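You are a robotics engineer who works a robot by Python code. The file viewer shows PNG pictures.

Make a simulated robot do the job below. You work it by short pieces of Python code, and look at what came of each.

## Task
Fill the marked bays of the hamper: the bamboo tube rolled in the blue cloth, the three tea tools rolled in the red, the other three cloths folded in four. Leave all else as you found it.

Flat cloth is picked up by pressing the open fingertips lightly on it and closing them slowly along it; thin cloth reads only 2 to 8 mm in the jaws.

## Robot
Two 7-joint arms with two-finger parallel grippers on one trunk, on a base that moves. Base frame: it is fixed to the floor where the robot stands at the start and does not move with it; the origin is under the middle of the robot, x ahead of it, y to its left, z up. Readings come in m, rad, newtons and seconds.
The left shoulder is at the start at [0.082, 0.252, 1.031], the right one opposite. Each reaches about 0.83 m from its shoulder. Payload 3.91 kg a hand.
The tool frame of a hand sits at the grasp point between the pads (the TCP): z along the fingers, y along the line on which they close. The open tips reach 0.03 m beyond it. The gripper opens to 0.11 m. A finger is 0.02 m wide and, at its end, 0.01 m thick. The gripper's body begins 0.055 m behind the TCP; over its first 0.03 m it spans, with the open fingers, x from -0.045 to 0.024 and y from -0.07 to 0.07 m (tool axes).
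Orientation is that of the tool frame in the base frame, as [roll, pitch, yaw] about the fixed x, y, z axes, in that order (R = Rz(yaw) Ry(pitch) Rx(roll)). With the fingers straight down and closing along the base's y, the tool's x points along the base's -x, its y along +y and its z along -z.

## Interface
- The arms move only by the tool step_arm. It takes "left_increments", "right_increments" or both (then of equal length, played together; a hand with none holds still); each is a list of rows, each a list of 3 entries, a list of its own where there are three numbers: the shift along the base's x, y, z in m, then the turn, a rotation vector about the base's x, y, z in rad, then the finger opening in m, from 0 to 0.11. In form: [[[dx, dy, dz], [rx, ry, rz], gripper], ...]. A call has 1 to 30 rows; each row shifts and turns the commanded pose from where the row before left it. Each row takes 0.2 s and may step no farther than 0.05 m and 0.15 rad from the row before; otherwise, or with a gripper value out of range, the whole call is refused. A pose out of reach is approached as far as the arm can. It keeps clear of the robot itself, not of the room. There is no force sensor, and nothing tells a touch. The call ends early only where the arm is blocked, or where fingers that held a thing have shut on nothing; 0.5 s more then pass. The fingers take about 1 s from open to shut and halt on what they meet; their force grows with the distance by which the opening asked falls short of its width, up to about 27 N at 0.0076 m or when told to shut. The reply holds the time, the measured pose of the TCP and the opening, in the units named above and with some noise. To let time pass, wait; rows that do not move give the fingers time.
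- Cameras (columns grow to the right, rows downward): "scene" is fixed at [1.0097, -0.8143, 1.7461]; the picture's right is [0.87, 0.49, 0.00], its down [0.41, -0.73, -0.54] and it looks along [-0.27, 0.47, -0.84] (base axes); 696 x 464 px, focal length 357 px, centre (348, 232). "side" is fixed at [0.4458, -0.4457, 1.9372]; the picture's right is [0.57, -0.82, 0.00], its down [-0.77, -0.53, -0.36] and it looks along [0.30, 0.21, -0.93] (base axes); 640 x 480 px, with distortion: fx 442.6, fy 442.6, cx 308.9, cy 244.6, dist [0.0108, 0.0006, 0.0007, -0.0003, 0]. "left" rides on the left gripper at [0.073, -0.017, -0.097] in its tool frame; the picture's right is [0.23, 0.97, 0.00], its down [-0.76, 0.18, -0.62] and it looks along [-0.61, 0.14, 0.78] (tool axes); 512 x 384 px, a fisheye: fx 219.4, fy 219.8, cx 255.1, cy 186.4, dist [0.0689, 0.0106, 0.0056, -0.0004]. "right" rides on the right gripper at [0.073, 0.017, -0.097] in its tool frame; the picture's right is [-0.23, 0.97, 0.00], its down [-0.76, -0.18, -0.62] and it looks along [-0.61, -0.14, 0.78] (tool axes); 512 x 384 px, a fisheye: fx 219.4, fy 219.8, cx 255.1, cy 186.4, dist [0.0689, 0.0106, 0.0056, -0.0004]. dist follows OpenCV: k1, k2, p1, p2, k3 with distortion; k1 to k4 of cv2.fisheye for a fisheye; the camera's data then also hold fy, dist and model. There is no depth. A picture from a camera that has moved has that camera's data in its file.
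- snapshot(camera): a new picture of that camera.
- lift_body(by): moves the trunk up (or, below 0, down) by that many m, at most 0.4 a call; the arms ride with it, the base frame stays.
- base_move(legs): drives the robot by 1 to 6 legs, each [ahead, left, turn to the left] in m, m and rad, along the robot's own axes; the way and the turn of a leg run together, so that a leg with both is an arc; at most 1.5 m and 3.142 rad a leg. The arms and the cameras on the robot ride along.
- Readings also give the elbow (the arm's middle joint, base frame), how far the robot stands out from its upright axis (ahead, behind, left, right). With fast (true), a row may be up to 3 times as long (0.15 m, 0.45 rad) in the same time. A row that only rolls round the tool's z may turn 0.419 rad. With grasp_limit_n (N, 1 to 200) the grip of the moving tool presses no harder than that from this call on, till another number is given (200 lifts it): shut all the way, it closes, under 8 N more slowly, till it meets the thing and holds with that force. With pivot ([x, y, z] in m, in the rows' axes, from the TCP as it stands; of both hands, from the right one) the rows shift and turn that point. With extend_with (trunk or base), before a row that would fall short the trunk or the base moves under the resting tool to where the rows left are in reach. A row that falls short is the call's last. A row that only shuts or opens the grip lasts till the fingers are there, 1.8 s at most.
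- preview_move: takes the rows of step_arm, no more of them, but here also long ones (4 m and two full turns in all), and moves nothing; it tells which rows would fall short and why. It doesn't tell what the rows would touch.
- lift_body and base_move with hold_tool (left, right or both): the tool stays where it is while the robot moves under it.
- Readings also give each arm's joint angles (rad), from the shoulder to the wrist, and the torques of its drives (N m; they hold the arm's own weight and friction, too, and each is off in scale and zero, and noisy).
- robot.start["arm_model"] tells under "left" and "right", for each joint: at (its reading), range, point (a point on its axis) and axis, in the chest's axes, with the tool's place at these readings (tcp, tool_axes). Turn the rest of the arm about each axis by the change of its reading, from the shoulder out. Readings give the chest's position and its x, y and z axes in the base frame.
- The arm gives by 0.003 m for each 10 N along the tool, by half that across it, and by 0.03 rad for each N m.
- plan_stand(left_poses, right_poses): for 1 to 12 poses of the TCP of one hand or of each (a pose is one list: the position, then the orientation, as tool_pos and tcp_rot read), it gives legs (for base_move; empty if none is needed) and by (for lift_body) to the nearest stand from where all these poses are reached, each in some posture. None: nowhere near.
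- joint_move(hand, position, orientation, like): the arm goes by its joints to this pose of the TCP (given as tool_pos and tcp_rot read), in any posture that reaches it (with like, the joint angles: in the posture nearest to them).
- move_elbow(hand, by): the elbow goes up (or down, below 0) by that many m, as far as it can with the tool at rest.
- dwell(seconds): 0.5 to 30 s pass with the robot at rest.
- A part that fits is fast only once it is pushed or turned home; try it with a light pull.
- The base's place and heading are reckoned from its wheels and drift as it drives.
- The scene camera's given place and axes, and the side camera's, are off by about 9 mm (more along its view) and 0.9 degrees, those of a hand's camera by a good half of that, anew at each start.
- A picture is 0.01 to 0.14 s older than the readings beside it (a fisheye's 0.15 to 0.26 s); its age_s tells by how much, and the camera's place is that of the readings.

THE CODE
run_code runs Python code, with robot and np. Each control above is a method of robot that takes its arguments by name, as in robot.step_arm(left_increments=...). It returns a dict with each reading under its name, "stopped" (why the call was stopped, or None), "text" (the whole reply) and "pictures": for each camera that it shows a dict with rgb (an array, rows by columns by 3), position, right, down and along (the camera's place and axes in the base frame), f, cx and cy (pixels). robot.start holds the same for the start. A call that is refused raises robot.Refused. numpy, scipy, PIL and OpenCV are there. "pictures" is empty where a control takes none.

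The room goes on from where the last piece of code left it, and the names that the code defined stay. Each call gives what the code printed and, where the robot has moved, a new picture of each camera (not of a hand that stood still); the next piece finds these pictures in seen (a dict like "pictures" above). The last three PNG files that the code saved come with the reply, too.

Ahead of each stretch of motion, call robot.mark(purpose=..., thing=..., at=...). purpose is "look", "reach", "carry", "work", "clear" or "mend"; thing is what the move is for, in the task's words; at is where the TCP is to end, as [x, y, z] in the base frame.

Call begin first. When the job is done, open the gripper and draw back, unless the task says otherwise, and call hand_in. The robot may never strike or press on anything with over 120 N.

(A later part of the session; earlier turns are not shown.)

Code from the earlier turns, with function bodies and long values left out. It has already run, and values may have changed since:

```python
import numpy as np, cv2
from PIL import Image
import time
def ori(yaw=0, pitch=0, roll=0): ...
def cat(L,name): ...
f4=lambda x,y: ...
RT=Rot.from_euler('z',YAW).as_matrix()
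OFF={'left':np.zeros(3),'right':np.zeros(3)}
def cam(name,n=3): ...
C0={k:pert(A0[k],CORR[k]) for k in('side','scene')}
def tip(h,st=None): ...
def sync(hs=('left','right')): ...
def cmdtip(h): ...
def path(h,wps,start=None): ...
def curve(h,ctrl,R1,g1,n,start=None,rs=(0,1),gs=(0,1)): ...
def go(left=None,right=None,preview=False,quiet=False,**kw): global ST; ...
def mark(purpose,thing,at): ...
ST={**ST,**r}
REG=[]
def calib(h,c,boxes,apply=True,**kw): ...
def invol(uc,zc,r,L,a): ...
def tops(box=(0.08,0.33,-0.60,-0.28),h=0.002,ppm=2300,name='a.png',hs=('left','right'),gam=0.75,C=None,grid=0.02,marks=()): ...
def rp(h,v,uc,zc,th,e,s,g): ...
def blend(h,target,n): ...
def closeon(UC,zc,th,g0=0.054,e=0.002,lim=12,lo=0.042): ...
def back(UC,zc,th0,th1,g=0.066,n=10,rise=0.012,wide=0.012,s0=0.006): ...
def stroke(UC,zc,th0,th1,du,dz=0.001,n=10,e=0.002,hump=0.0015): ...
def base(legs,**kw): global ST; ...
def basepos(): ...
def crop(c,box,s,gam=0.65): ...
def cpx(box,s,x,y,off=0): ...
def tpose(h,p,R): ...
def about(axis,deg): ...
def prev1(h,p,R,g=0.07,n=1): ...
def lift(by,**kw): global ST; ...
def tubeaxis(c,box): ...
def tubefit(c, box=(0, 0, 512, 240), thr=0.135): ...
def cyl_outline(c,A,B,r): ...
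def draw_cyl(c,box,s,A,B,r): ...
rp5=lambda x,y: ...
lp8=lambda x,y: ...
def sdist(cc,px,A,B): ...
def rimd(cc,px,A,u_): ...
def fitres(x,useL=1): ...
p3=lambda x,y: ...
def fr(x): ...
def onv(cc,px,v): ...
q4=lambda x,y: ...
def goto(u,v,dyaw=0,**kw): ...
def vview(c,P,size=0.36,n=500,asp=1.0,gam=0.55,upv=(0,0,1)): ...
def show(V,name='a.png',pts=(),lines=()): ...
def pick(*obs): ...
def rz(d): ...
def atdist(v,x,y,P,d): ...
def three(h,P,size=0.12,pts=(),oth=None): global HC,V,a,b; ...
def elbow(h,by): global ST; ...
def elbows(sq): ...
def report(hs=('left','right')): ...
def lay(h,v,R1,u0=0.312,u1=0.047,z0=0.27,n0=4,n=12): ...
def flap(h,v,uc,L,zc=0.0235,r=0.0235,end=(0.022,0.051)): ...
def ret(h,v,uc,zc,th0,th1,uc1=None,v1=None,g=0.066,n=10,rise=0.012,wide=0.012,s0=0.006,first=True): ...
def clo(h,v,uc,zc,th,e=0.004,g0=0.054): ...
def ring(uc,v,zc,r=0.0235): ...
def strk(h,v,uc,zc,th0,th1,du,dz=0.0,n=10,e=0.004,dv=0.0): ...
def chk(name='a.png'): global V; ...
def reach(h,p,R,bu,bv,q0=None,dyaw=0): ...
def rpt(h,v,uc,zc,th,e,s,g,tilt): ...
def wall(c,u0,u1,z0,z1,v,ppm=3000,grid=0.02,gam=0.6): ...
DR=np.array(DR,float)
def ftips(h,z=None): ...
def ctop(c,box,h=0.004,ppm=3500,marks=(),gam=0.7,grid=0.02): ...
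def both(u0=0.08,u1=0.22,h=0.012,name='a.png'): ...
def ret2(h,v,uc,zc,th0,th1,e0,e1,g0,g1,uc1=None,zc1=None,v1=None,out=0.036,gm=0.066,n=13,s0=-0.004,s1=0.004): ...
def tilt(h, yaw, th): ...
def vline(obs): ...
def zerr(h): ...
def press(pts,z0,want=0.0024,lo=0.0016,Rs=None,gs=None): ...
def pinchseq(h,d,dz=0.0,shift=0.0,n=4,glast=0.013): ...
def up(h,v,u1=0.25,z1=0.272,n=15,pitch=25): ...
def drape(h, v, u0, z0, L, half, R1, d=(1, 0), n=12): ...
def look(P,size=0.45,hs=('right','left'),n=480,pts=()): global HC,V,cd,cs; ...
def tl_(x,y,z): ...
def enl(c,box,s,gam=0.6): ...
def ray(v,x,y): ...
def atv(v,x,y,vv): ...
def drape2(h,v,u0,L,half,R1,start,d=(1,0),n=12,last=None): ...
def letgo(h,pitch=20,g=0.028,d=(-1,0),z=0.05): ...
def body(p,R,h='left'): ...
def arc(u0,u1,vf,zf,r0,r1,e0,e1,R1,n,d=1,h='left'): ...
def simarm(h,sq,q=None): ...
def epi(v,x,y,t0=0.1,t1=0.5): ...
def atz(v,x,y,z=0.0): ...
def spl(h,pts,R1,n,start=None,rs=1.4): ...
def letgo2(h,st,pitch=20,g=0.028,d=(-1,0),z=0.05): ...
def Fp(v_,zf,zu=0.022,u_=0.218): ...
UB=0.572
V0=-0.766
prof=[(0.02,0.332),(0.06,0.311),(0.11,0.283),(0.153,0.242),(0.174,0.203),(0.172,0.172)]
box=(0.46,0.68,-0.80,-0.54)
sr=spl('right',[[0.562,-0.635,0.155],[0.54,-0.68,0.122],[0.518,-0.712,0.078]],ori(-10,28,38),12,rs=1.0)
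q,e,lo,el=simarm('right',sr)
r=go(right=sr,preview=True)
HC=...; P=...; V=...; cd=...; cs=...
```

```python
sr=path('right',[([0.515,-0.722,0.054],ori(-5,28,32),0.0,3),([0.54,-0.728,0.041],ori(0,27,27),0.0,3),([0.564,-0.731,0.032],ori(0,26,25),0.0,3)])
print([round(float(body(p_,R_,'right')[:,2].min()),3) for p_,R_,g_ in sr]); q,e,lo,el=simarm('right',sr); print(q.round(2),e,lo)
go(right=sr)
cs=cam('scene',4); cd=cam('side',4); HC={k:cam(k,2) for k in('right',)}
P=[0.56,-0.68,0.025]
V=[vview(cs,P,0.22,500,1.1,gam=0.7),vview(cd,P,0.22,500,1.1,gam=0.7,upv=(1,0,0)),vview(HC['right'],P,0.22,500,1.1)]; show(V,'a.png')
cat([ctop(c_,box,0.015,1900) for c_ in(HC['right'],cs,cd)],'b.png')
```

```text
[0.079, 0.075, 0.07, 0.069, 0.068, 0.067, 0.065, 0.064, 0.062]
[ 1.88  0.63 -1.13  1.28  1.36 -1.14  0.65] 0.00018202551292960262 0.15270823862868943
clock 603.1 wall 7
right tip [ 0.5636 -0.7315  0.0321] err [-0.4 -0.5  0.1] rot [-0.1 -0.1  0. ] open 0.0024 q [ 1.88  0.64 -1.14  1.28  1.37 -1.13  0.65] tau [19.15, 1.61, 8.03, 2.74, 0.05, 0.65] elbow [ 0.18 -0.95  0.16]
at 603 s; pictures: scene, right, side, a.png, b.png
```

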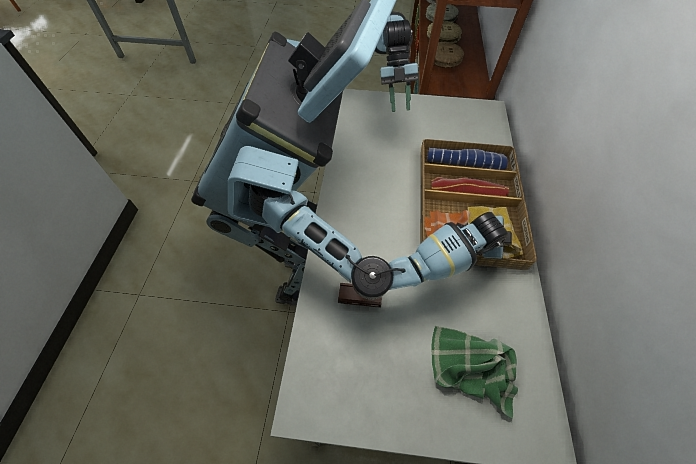

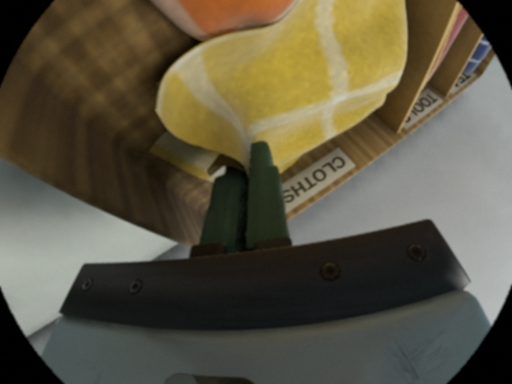

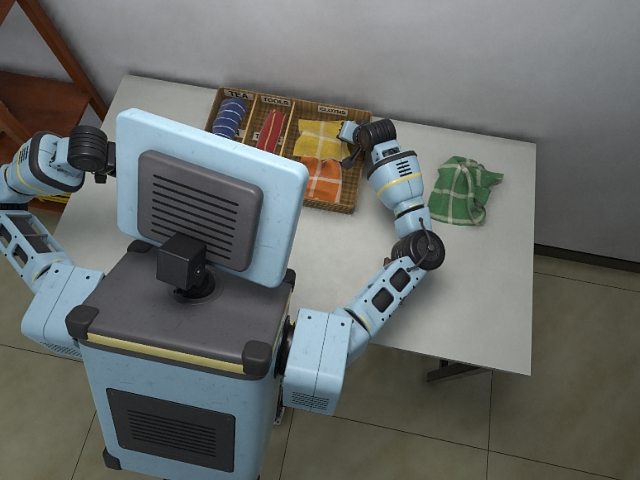

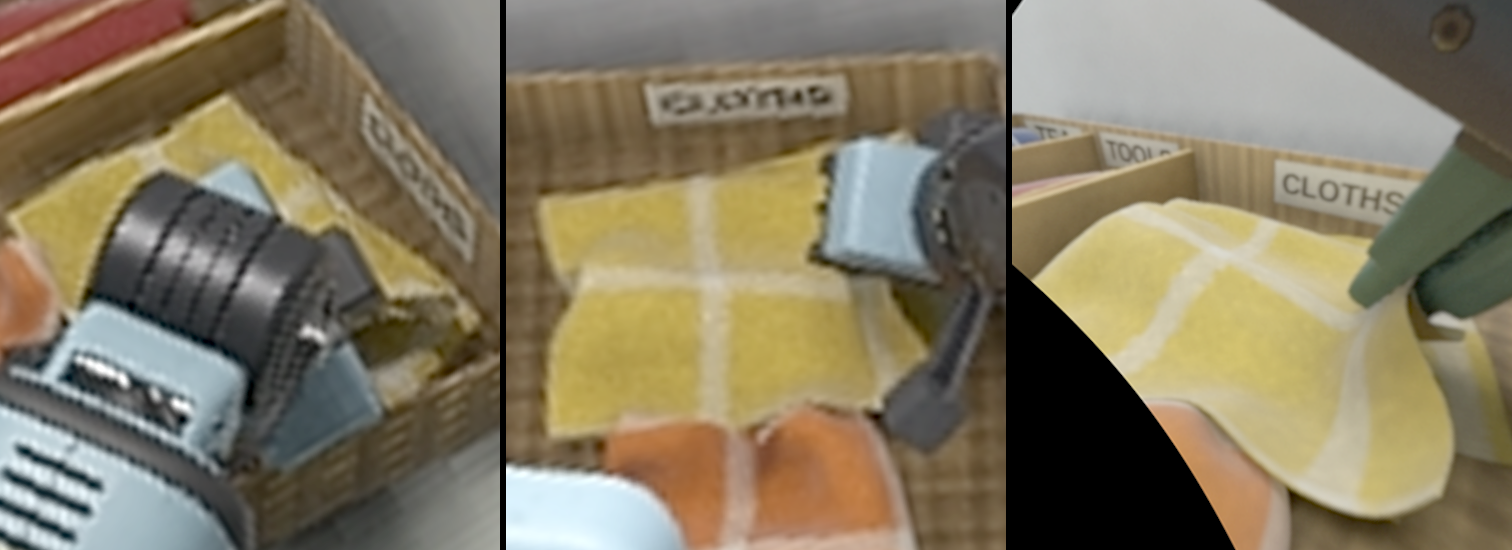

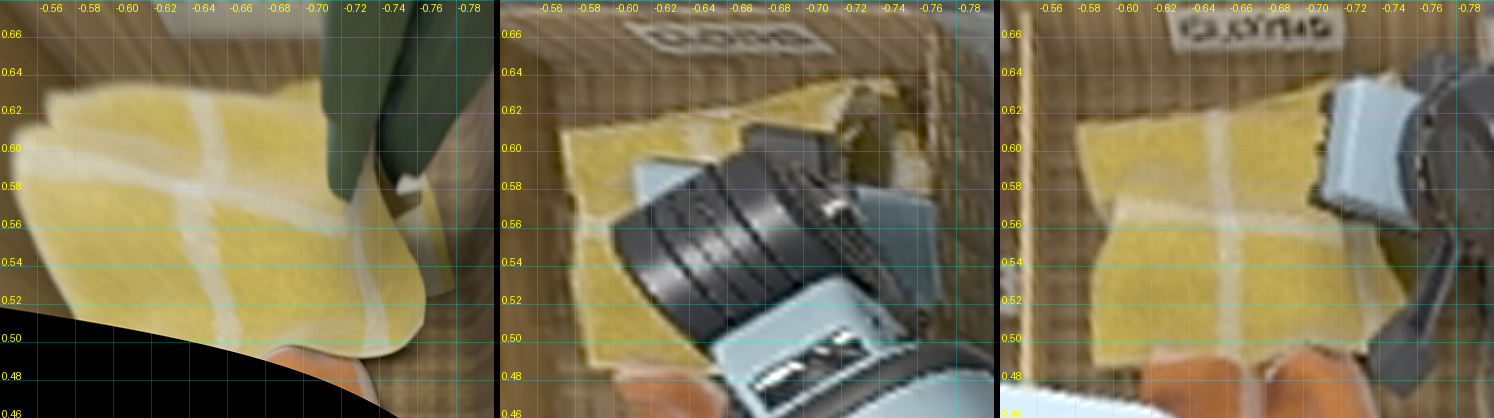

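```python
report()
```

```text
left tip [ 0.2417 -0.3705  0.1934] err [-0.2 -0.1  0.1] rot [-0.   0.  -0.1] open 0.0348 q [ 2.02  1.07 -0.87  2.3   1.91 -1.41 -0.23] tau [11.39, 2.72, 7.34, -1.97, -0.1, 0.59] elbow [0.09 0.01 0.22]
right tip [ 0.5636 -0.7315  0.0321] err [-0.4 -0.5  0.1] rot [-0.1 -0.1  0. ] open 0.0024 q [ 1.88  0.64 -1.14  1.28  1.37 -1.13  0.65] tau [19.15, 1.61, 8.03, 2.74, 0.05, 0.65] elbow [ 0.18 -0.95  0.16]
at 603 s; pictures: none, as the robot has not moved
```

```python
cs=cam('scene',3); cd=cam('side',3); cr=cam('right',2); cl=cam('left',2)
cat([ctop(cs,(0.30,0.70,-0.85,-0.50),0.02,1400,gam=0.8),ctop(cd,(0.30,0.70,-0.85,-0.50),0.02,1400,gam=0.8)],'a.png')
cat([Image.fromarray(cr['rgb']).resize((768,576)),Image.fromarray(cl['rgb']).resize((768,576))],'b.png')
cat([Image.fromarray(cs['rgb']),Image.fromarray(cd['rgb'])],'c.png')
```

```text
at 603 s; pictures: a.png, b.png, c.png
```

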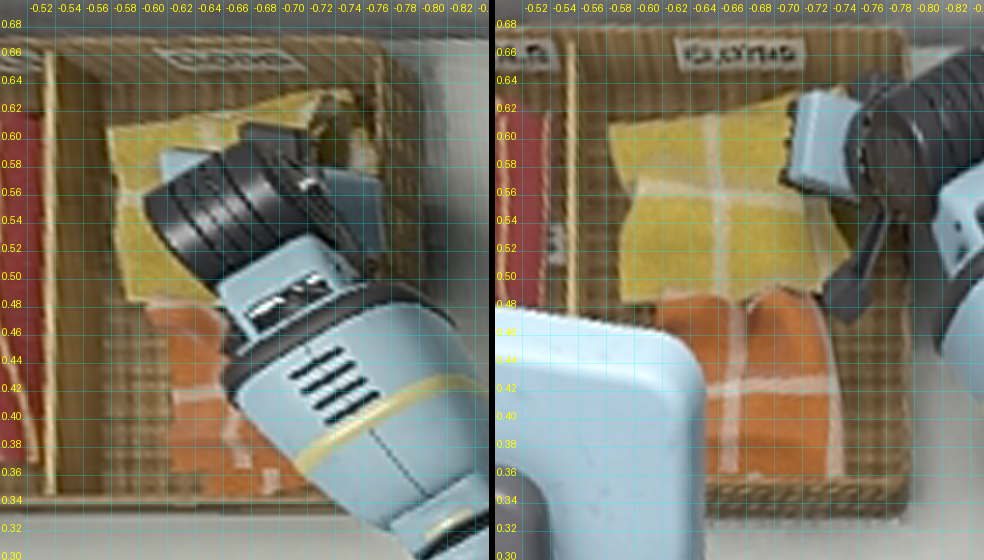

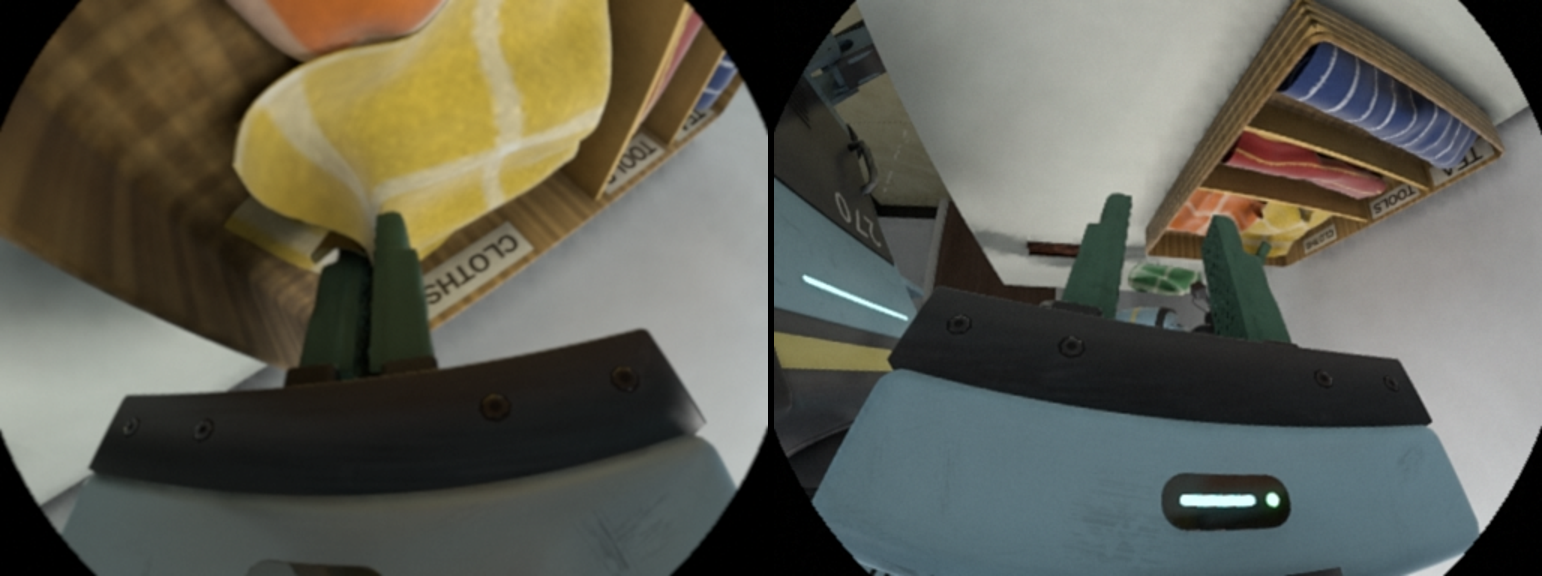

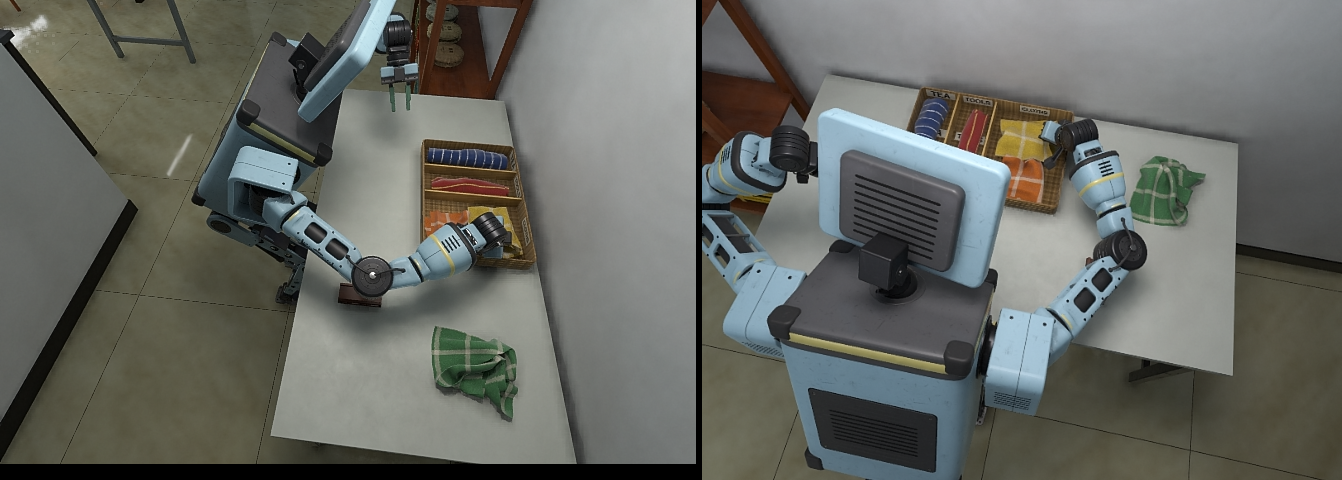

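```python
p,R=cmdtip('right'); z=R[:,2]
print(z, body(p,R,'right')[:,2].min())
p1=p+[0.003,-0.004,-0.002]
sq=path('right',[(p1,None,0.0,1),(p1,None,0.02,3),(p1-z*0.02,None,0.02,1),(p1-z*0.055,None,0.02,1)])
sq+=curve('right',[p1-z*0.11,[0.46,-0.84,0.19],[0.40,-0.86,0.20]],ori(0,20,10),0.036,7,start=sq[-1])
r=go(right=sq,preview=True); print(simarm('right',sq))
if 'every row' in r['text']:
    mark('clear','yellow cloth',[0.40,-0.86,0.20]); go(right=sq)
    time.sleep(1)
    cs=cam('scene',3); cd=cam('side',3); cr=cam('right',2)
    cat([ctop(cs,(0.30,0.70,-0.85,-0.50),0.02,1400,gam=0.8),ctop(cd,(0.30,0.70,-0.85,-0.50),0.02,1400,gam=0.8)],'a.png')
```

```text
[ 0.43837115  0.37984678 -0.81458404] 0.06212118492718473
right rows 13 max step 0.042 0.040
every row is in reach
(array([ 2.17440977,  1.04610706, -1.05682883,  1.7584123 ,  1.57311473,
       -1.70574885,  0.72864274]), np.float64(7.351155650707456e-05), np.float64(0.16199674360156124), array([ 0.09799009, -1.04490791,  0.24657797]))
clock 611.0 wall 23
right tip [ 0.3994 -0.861   0.2005] err [-0.6 -1.   0.5] rot [ 0.1 -0.1 -0.4] open 0.0361 q [ 2.15  1.04 -1.02  1.76  1.56 -1.72  0.74] tau [13.28, 0.26, 7.45, 0.07, 0.04, 0.33] elbow [ 0.1  -1.04  0.24]
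at 611 s; pictures: scene, right, side, a.png
```

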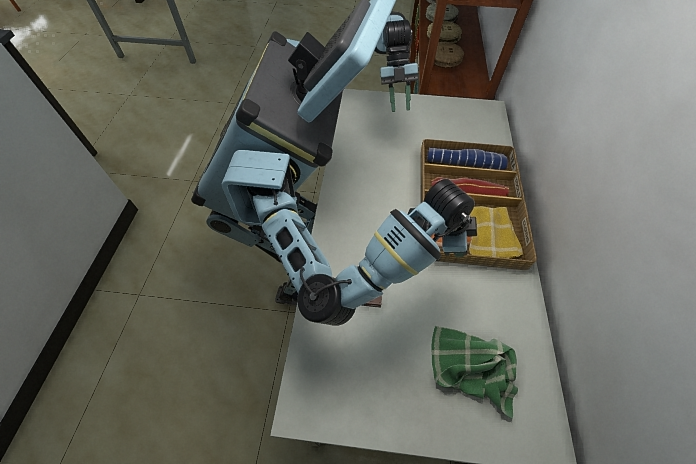

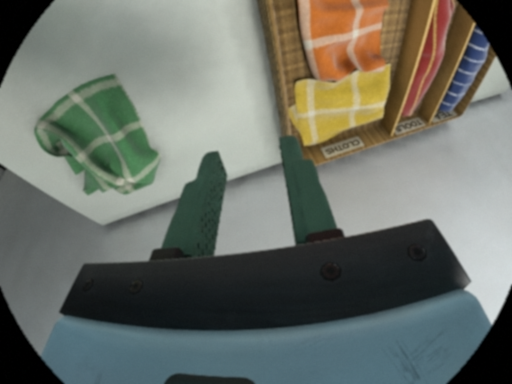

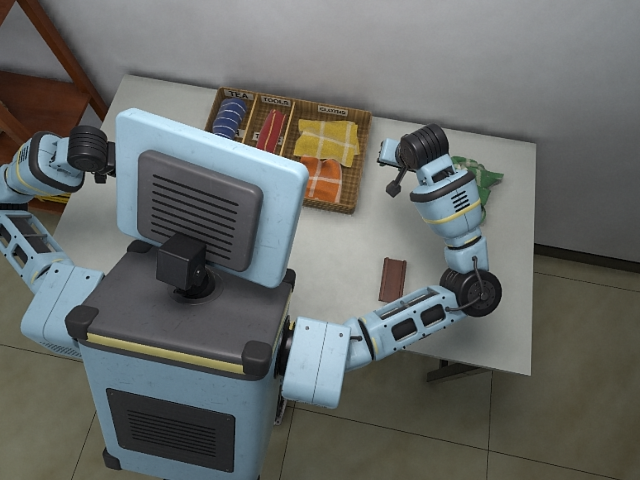

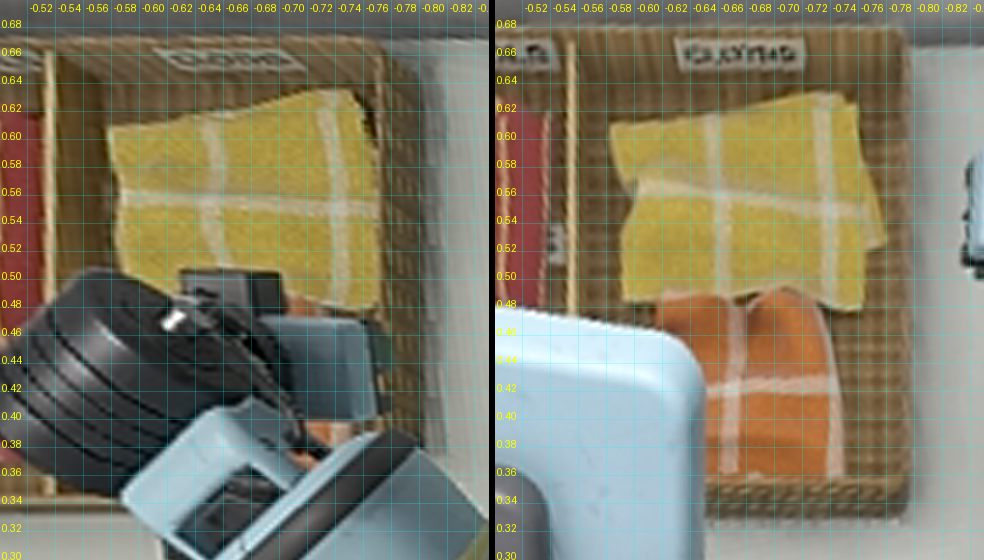

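```python
report(); print(basepos())
cs=cam('scene',4); cr=cam('right',3)
cat([ctop(cs,(0.33,0.63,-1.24,-0.95),0.004,2200,gam=0.7),ctop(cr,(0.33,0.63,-1.24,-0.95),0.004,2200,gam=0.7)],'a.png')
cat([ctop(cr,(0.30,0.70,-0.85,-0.50),0.02,1800,gam=0.8)],'b.png')
print(list(C0.keys()) if isinstance(C0,dict) else type(C0))
```

```text
left tip [ 0.2417 -0.3702  0.1933] err [-0.1  0.2  0. ] rot [0. 0. 0.] open 0.0348 q [ 2.02  1.07 -0.87  2.3   1.91 -1.41 -0.23] tau [12.34, 1.7, 6.99, -2.01, -0.05, 0.44] elbow [0.09 0.01 0.22]
right tip [ 0.3994 -0.861   0.2005] err [-0.6 -1.   0.5] rot [ 0.1 -0.1 -0.4] open 0.0361 q [ 2.15  1.04 -1.02  1.76  1.56 -1.72  0.74] tau [13.28, 0.26, 7.45, 0.07, 0.04, 0.33] elbow [ 0.1  -1.04  0.24]
[-0.16547581 -0.52318149 -0.00932756]
['side', 'scene']
at 611 s; pictures: a.png, b.png
```

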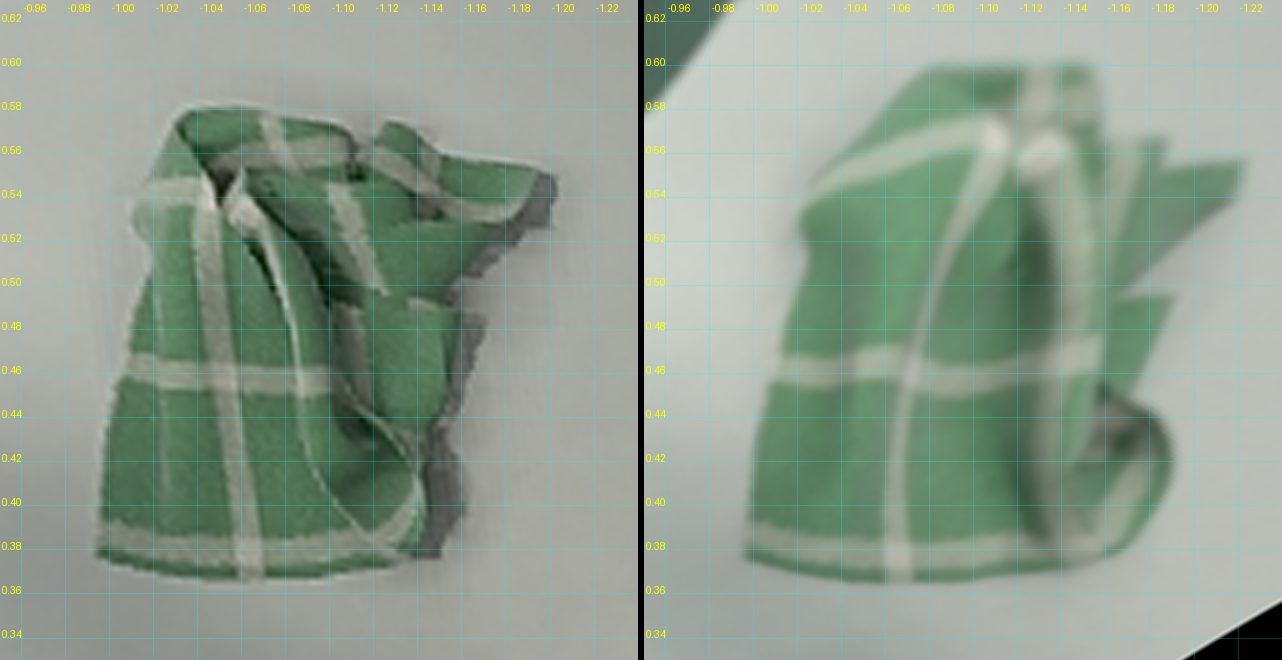

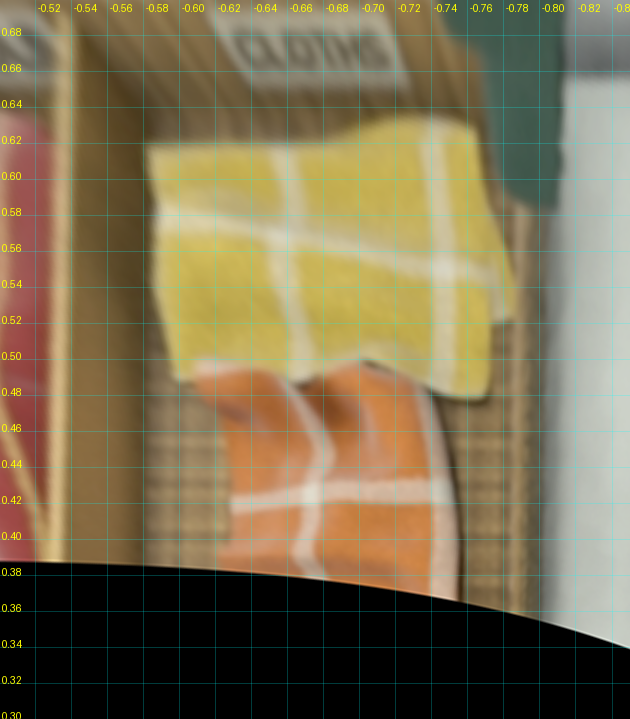

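```python
mark('reach','green cloth',[0.36,-1.33,0.2])
goto(-0.21,-0.99)
report()
cr=cam('right',3); cl=cam('left',3)
for h,c in (('right',cr),('left',cl)):
    try: calib(h,c,[(0.36,0.52,-1.10,-0.96)],apply=False)
    except Exception as e: print(h,e)
cat([ctop(cl,(0.30,0.66,-1.32,-0.92),0.004,1700,gam=0.7),ctop(cr,(0.30,0.66,-1.32,-0.92),0.004,1700,gam=0.7)],'a.png')
```

```text
base  None clock 615.7 [-0.211 -0.972 -0.008]
left tip [ 0.1981 -0.8183  0.1931] err [0. 0. 0.] rot [0. 0. 0.] open 0.0348 q [ 2.02  1.07 -0.87  2.3   1.91 -1.41 -0.23] tau [11.55, 2.51, 7.39, -1.99, -0.01, 0.57] elbow [ 0.05 -0.43  0.22]
right tip [ 0.3568 -1.3082  0.2001] err [0. 0. 0.] rot [0. 0. 0.] open 0.0361 q [ 2.15  1.04 -1.02  1.76  1.56 -1.72  0.73] tau [14.07, -0.19, 7.63, 0.07, -0.05, 0.29] elbow [ 0.06 -1.49  0.24]
right reg [-0.0015 -0.0131  0.0075 -0.0048  0.0087 -0.0076] rms 0.85 5600 -> OFF [-0.0003 -0.0129  0.0107]
left reg [ 0.003  -0.006   0.0032 -0.0026 -0.0023 -0.0009] rms 0.23 1441 -> OFF [ 0.     -0.0072  0.0027]
at 616 s; pictures: scene, right, left, side, a.png
```

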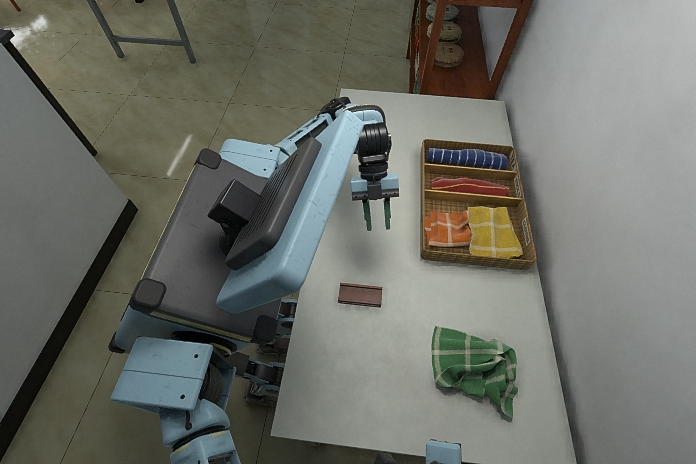

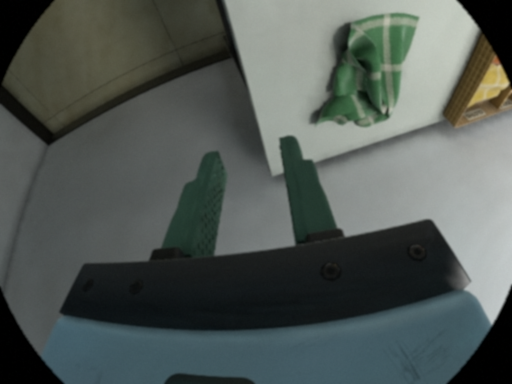

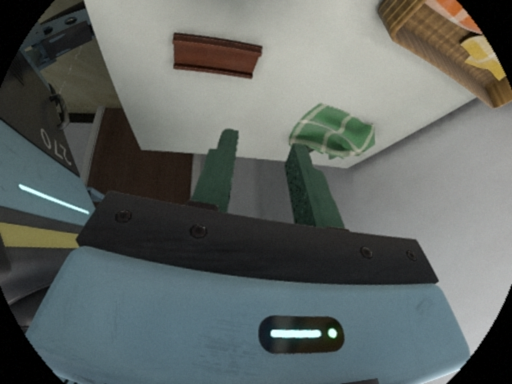

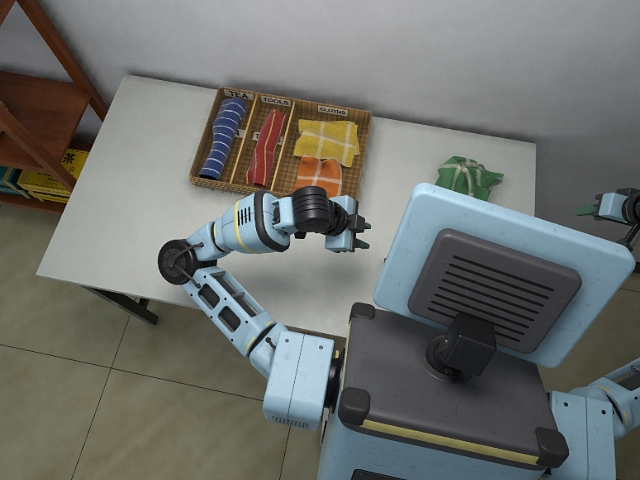

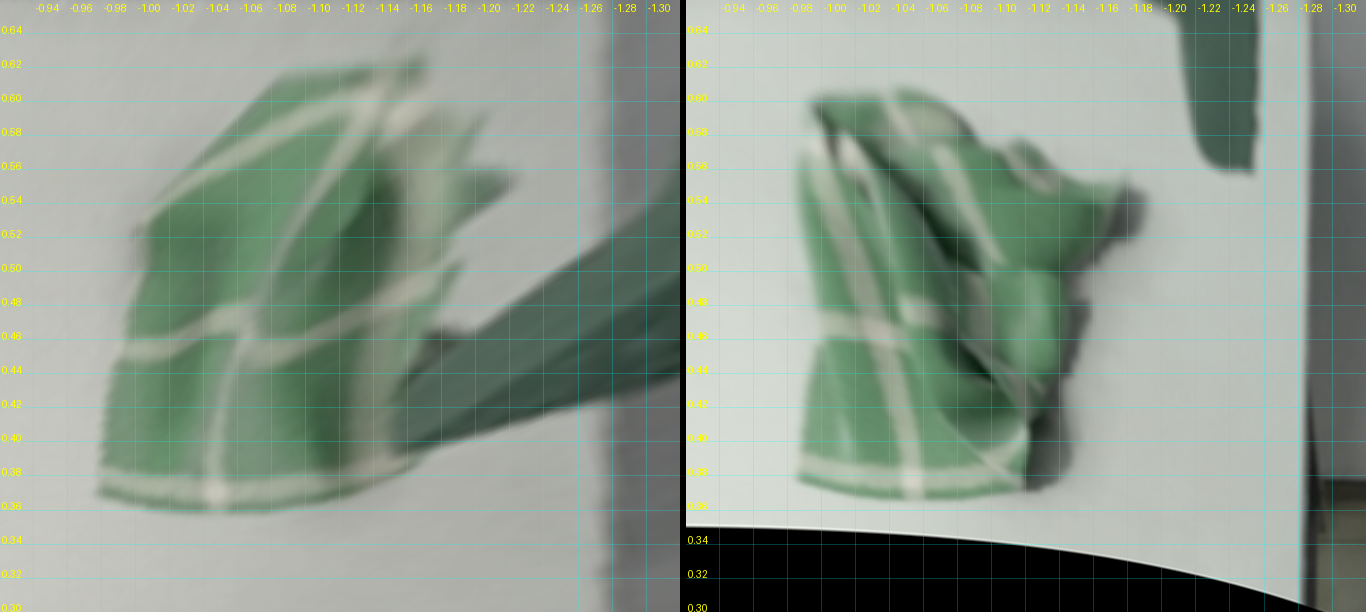

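```python
DR[:2]+=(RT@np.array([0.001,-0.010,0]))[:2]; sync(); print(basepos()); report()
cr=cam('right',5); cl=cam('left',5); cs=cam('scene',5)
P=[0.48,-1.11,0.02]
V=[vview(cr,P,0.30,700,gam=0.6),vview(cs,P,0.30,700,gam=0.6)]
show(V,'a.png')
V2=[vview(cl,P,0.30,600,gam=0.6),vview(C0['side'],P,0.30,600,gam=0.6)]
show(V2,'b.png')
```

```text
[-0.21009631 -0.98246797 -0.00832756]
left tip [ 0.1991 -0.8283  0.1931] err [0. 0. 0.] rot [0. 0. 0.] open 0.0348 q [ 2.02  1.07 -0.87  2.3   1.91 -1.41 -0.23] tau [11.55, 2.51, 7.39, -1.99, -0.01, 0.57] elbow [ 0.05 -0.43  0.22]
right tip [ 0.3578 -1.3182  0.2001] err [0. 0. 0.] rot [0. 0. 0.] open 0.0361 q [ 2.15  1.04 -1.02  1.76  1.56 -1.72  0.73] tau [14.07, -0.19, 7.63, 0.07, -0.05, 0.29] elbow [ 0.06 -1.49  0.24]
at 616 s; pictures: a.png, b.png
```

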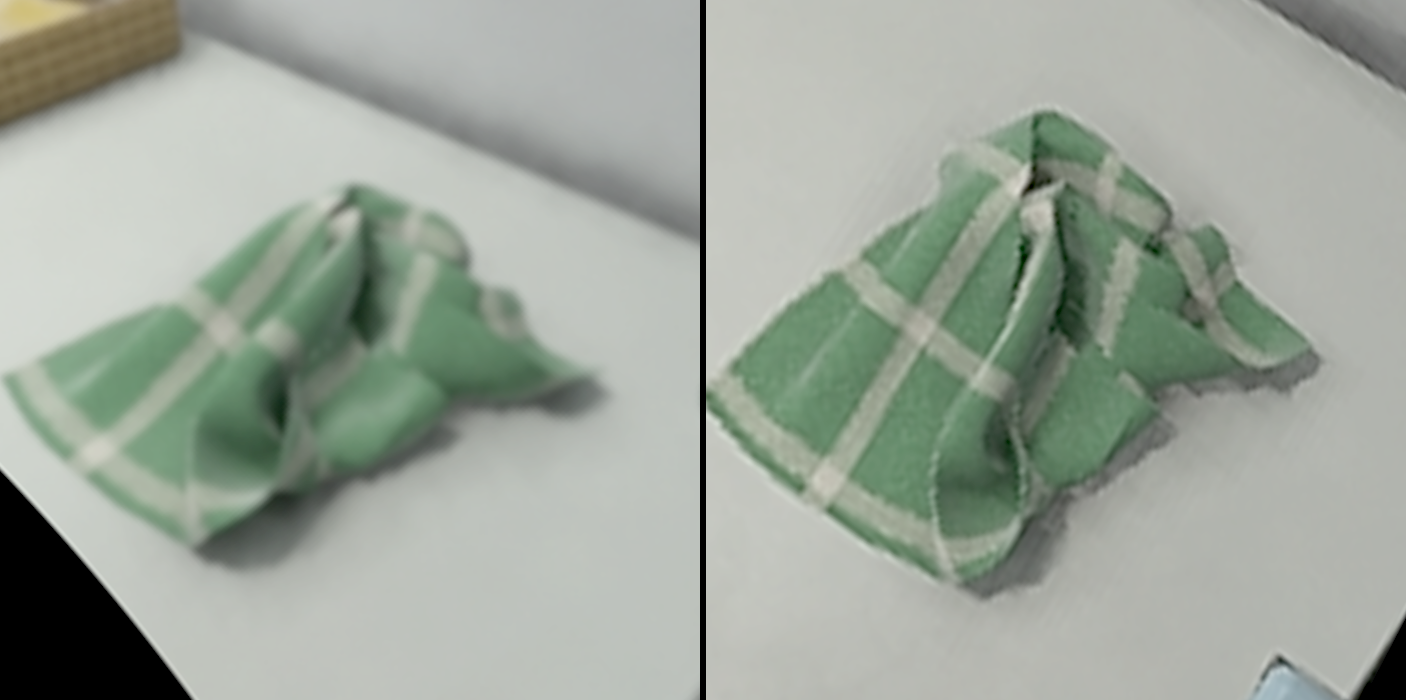

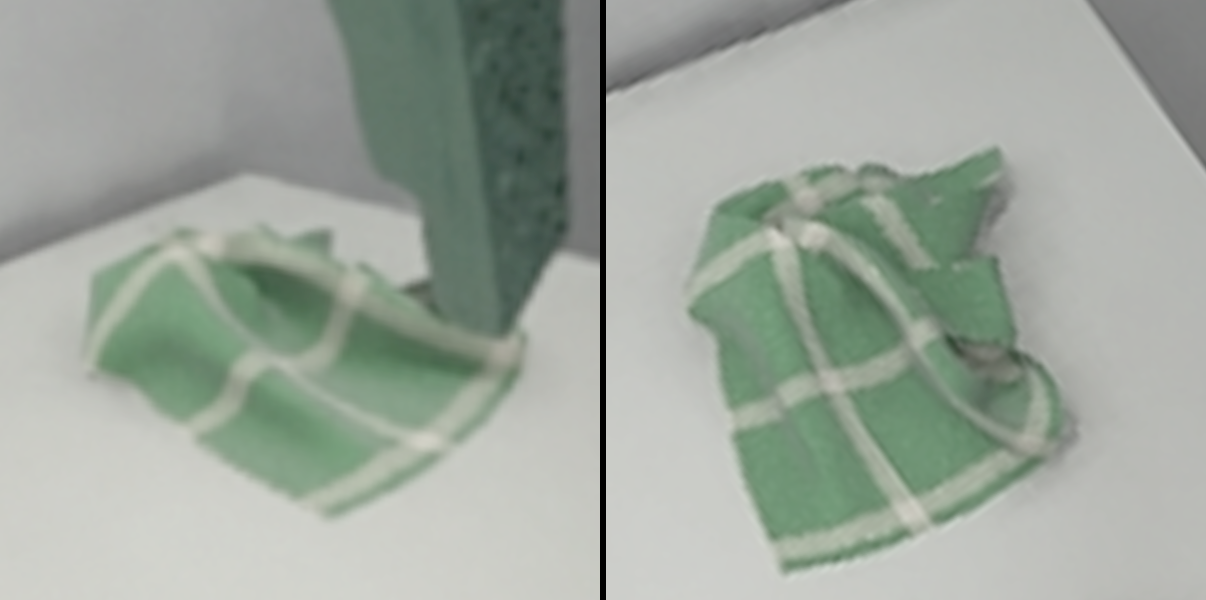

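```python
print(OFF, DR)
for r_ in REG[-12:]: print(r_[0],r_[1].round(2),r_[2].round(4))
print({k:ST[k] for k in ST if 'chest' in k or 'trunk' in k or 'stands' in k})
print(pick((V[0],5,376),(V[1],706,395)) if False else '')
cat([ctop(cs,(0.35,0.48,-1.09,-0.96),0.002,5000,gam=0.7,grid=0.01),ctop(C0['side'],(0.35,0.48,-1.09,-0.96),0.002,5000,gam=0.7,grid=0.01)],'a.png')
for p_,R_ in [([0.391,-1.023,0.0],ori(-7.5,0,0)),([0.391,-1.023,0.06],ori(-7.5,0,0))]:
    print(reach('right',p_,R_,*basepos()[:2]))
```

```text
{'left': array([-0.003, -0.001, -0.001]), 'right': array([0.002 , 0.0015, 0.0042])} [ 0.01678224 -0.01086174 -0.0061476 ]
right [ 2.2   0.23 -1.57  1.91  1.61 -1.56  0.1 ] [ 0.0015 -0.001   0.0013]
left [ 2.36  0.58 -1.71  2.46  1.64 -1.42  0.3 ] [ 0.001  -0.0018 -0.0009]
right [ 2.19  0.48 -1.56  2.42  1.6  -1.57  0.37] [ 0.0017 -0.0016  0.0013]
right [ 1.96  1.34 -1.12  1.79  1.58 -1.83  0.44] [0.0013 0.0018 0.0021]
{'trunk travel left (down, up)': [-0.291, 0.224], 'stands out': [0.57, 0.32, 0.61, 0.6], 'chest position': [0.5678, -0.603, 1.0414], 'chest axes': [[0.7628, 0.3225, -0.5604], [-0.3895, 0.921, -0.0001], [0.5161, 0.2184, 0.8282]]}

(array([ 2.00481915,  0.14591392, -1.3564587 ,  1.22131491,  1.35487102,
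       -1.69291665,  1.1699001 ]), np.float64(2.091605117836376e-06), array([ 0.20226155, -1.25383573,  0.18475589]))
(array([ 2.10430662,  0.13860808, -1.32423656,  1.21244547,  1.42832478,
       -1.77138385,  1.17684369]), np.float64(9.149314226901181e-05), array([ 0.20545984, -1.25161634,  0.21872695]))
at 616 s; pictures: a.png
```

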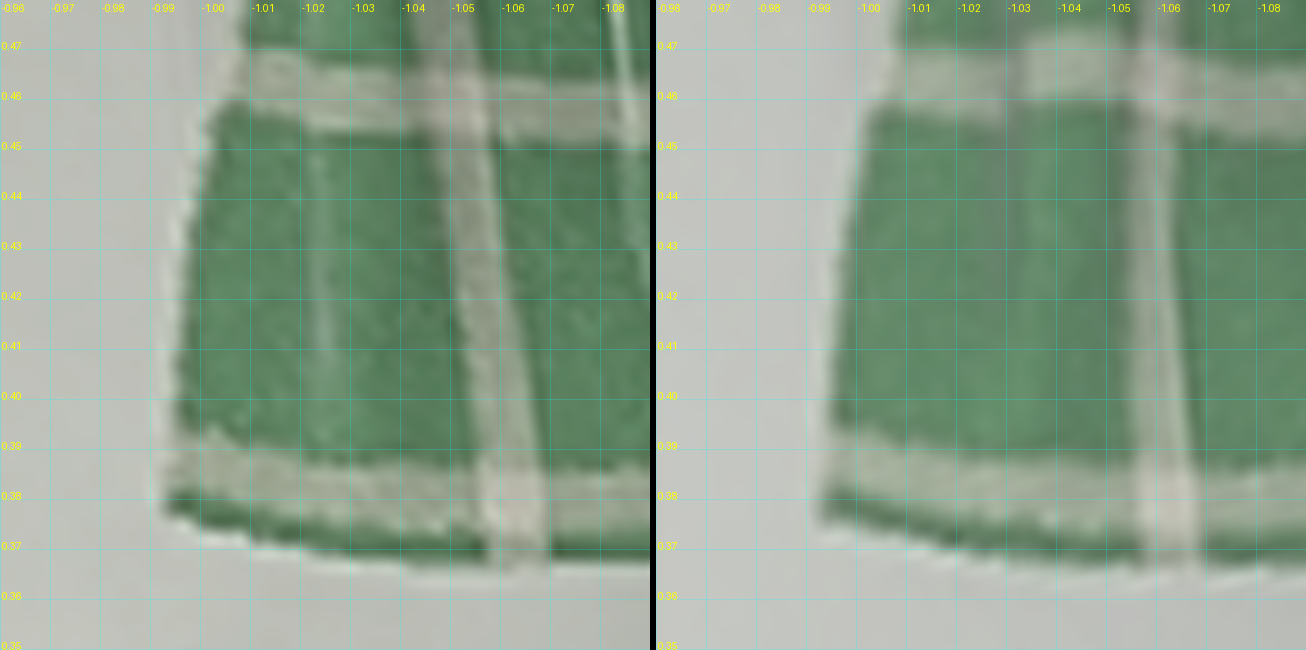

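```python
Rp=ori(-7,0,0)
sq=curve('right',[[0.37,-1.15,0.19],[0.387,-1.022,0.14],[0.387,-1.022,0.03]],Rp,0.036,12,rs=(0,0.8))
r=go(right=sq,preview=True); print(simarm('right',sq))
if 'every row' in r['text']:
    mark('reach','green cloth',[0.387,-1.022,0.0]); go(right=sq)
    cr=cam('right',4)
    calib('right',cr,[(0.35,0.47,-1.07,-0.96)],apply=False)
    cat([ctop(cr,(0.35,0.48,-1.09,-0.96),0.002,5000,gam=0.7,grid=0.01),Image.fromarray(cr['rgb']).resize((768,576))],'a.png')
```

```text
right rows 12 max step 0.042 0.042
every row is in reach
(array([ 2.0523012 ,  0.18965244, -1.34010005,  1.26978201,  1.40043516,
       -1.73563838,  1.16815657]), np.float64(1.879168690917752e-05), np.float64(0.2003983035852912), array([ 0.20068458, -1.2523781 ,  0.2003983 ]))
clock 618.5 wall 2
right tip [ 0.3869 -1.0223  0.0296] err [-0.1 -0.3 -0.4] rot [ 0.   0.1 -0. ] open 0.0361 q [ 2.12  0.2  -1.45  1.27  1.49 -1.66  1.18] tau [20.05, 0.03, 7.8, 1.07, 0.03, 0.03] elbow [ 0.2  -1.26  0.22]
right reg [-0.0003 -0.0044 -0.     -0.0008 -0.0003 -0.0025] rms 0.45 735 -> OFF [ 0.0017 -0.0032  0.0042]
at 619 s; pictures: scene, right, side, a.png
```

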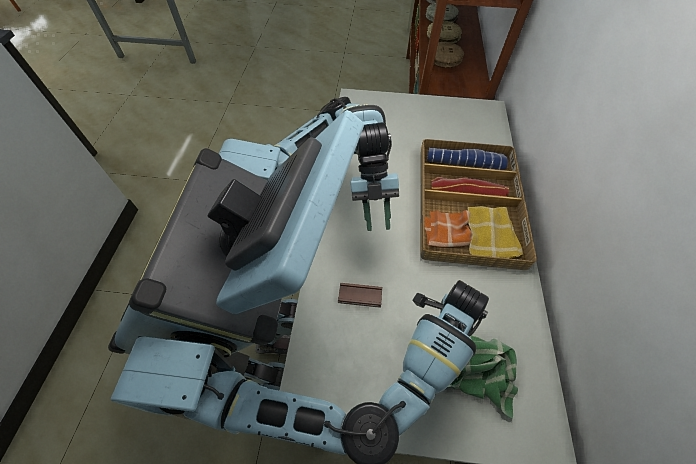

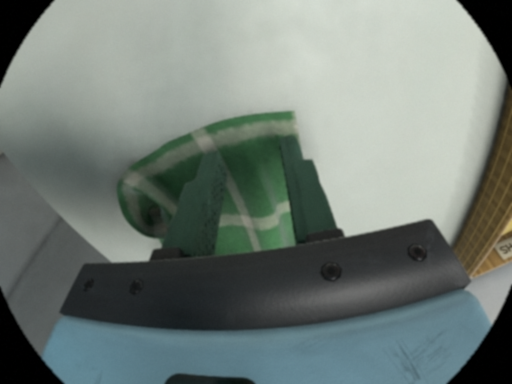

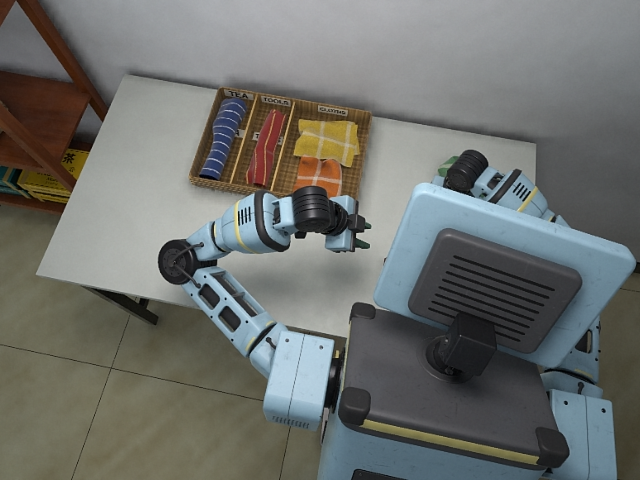

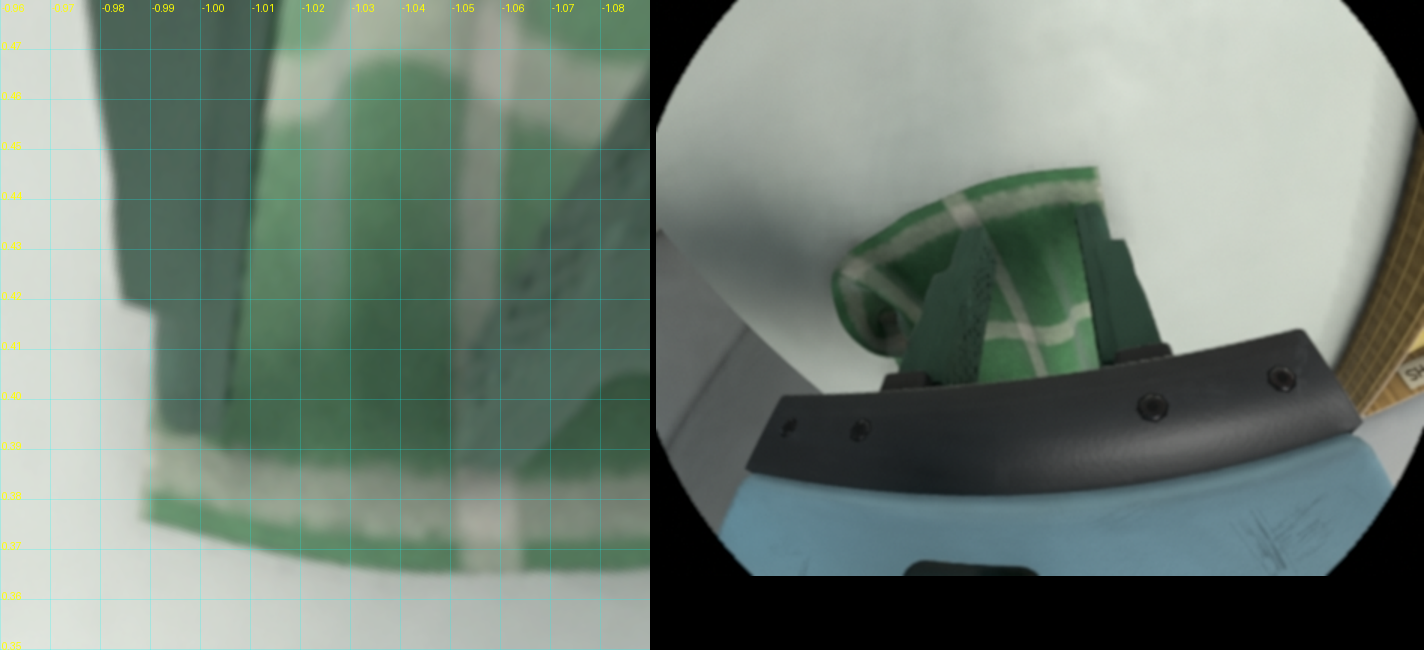

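```python
DR[:2]+=(RT@np.array([0.0,-0.004,0]))[:2]; sync()
mark('reach','green cloth',[0.387,-1.022,0.0])
dz=press({'right':[0.387,-1.0225]},{'right':-0.001},want=0.0028,lo=0.0021); print(dz, zerr('right'))
cr=cam('right',3)
show([vview(cr,tip('right')[0],0.12,600,gam=0.6)],'a.png')
```

```text
clock 619.4 wall 1
right tip [ 0.3876 -1.0229  0.0018] err [ 0.6 -0.4  2.8] rot [ 0.1 -0.1 -0. ] open 0.0361 q [ 2.07  0.19 -1.46  1.26  1.46 -1.63  1.18] tau [17.87, -0.09, 6.48, 1.09, 0.05, 0.01] elbow [ 0.2  -1.25  0.2 ]
{'right': -2.5001540960713046e-06} 0.0027974998459039287
at 619 s; pictures: scene, right, side, a.png
```

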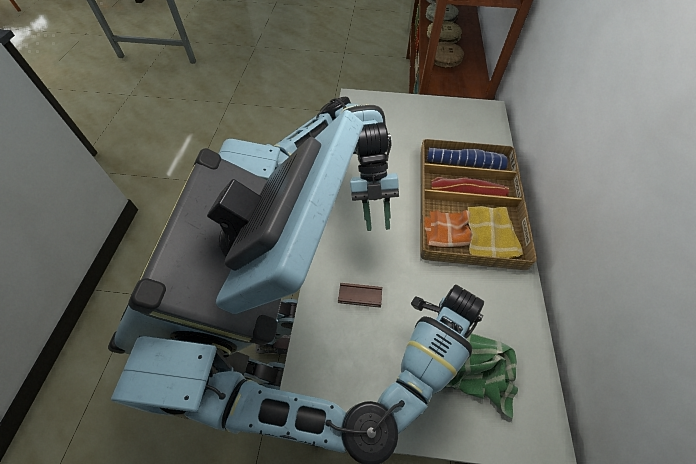

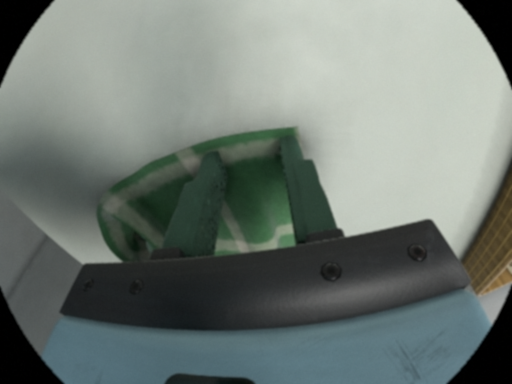

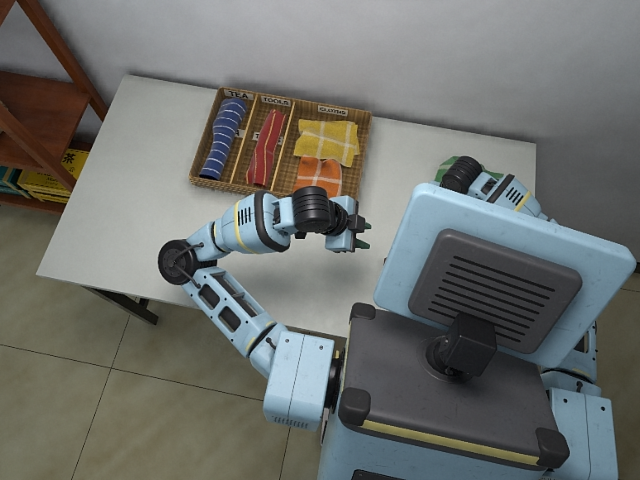

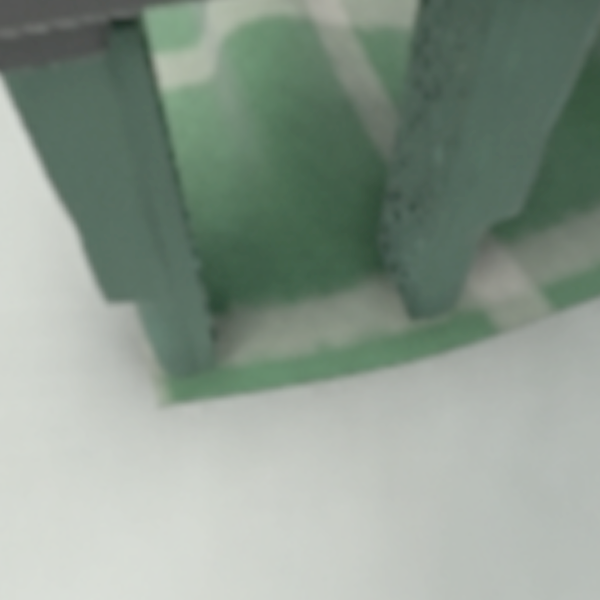

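```python
mark('work','green cloth',[0.387,-1.022,0.0])
sq=pinchseq('right',(0,1)); sq+=[(sq[-1][0],sq[-1][1],0.0)]*2
go(right=sq)
cr=cam('right',3)
show([vview(cr,tip('right')[0],0.12,600,gam=0.6)],'a.png')
```

```text
clock 622.0 wall 6
right tip [ 0.3878 -1.022   0.0018] err [0.8 0.5 2.8] rot [ 0.3 -0.3  0.1] open 0.0022 q [ 2.07  0.19 -1.46  1.26  1.45 -1.62  1.18] tau [17.75, 0.48, 6.3, 0.64, -0.06, -0.2] elbow [ 0.2  -1.25  0.2 ]
at 622 s; pictures: scene, right, side, a.png
```

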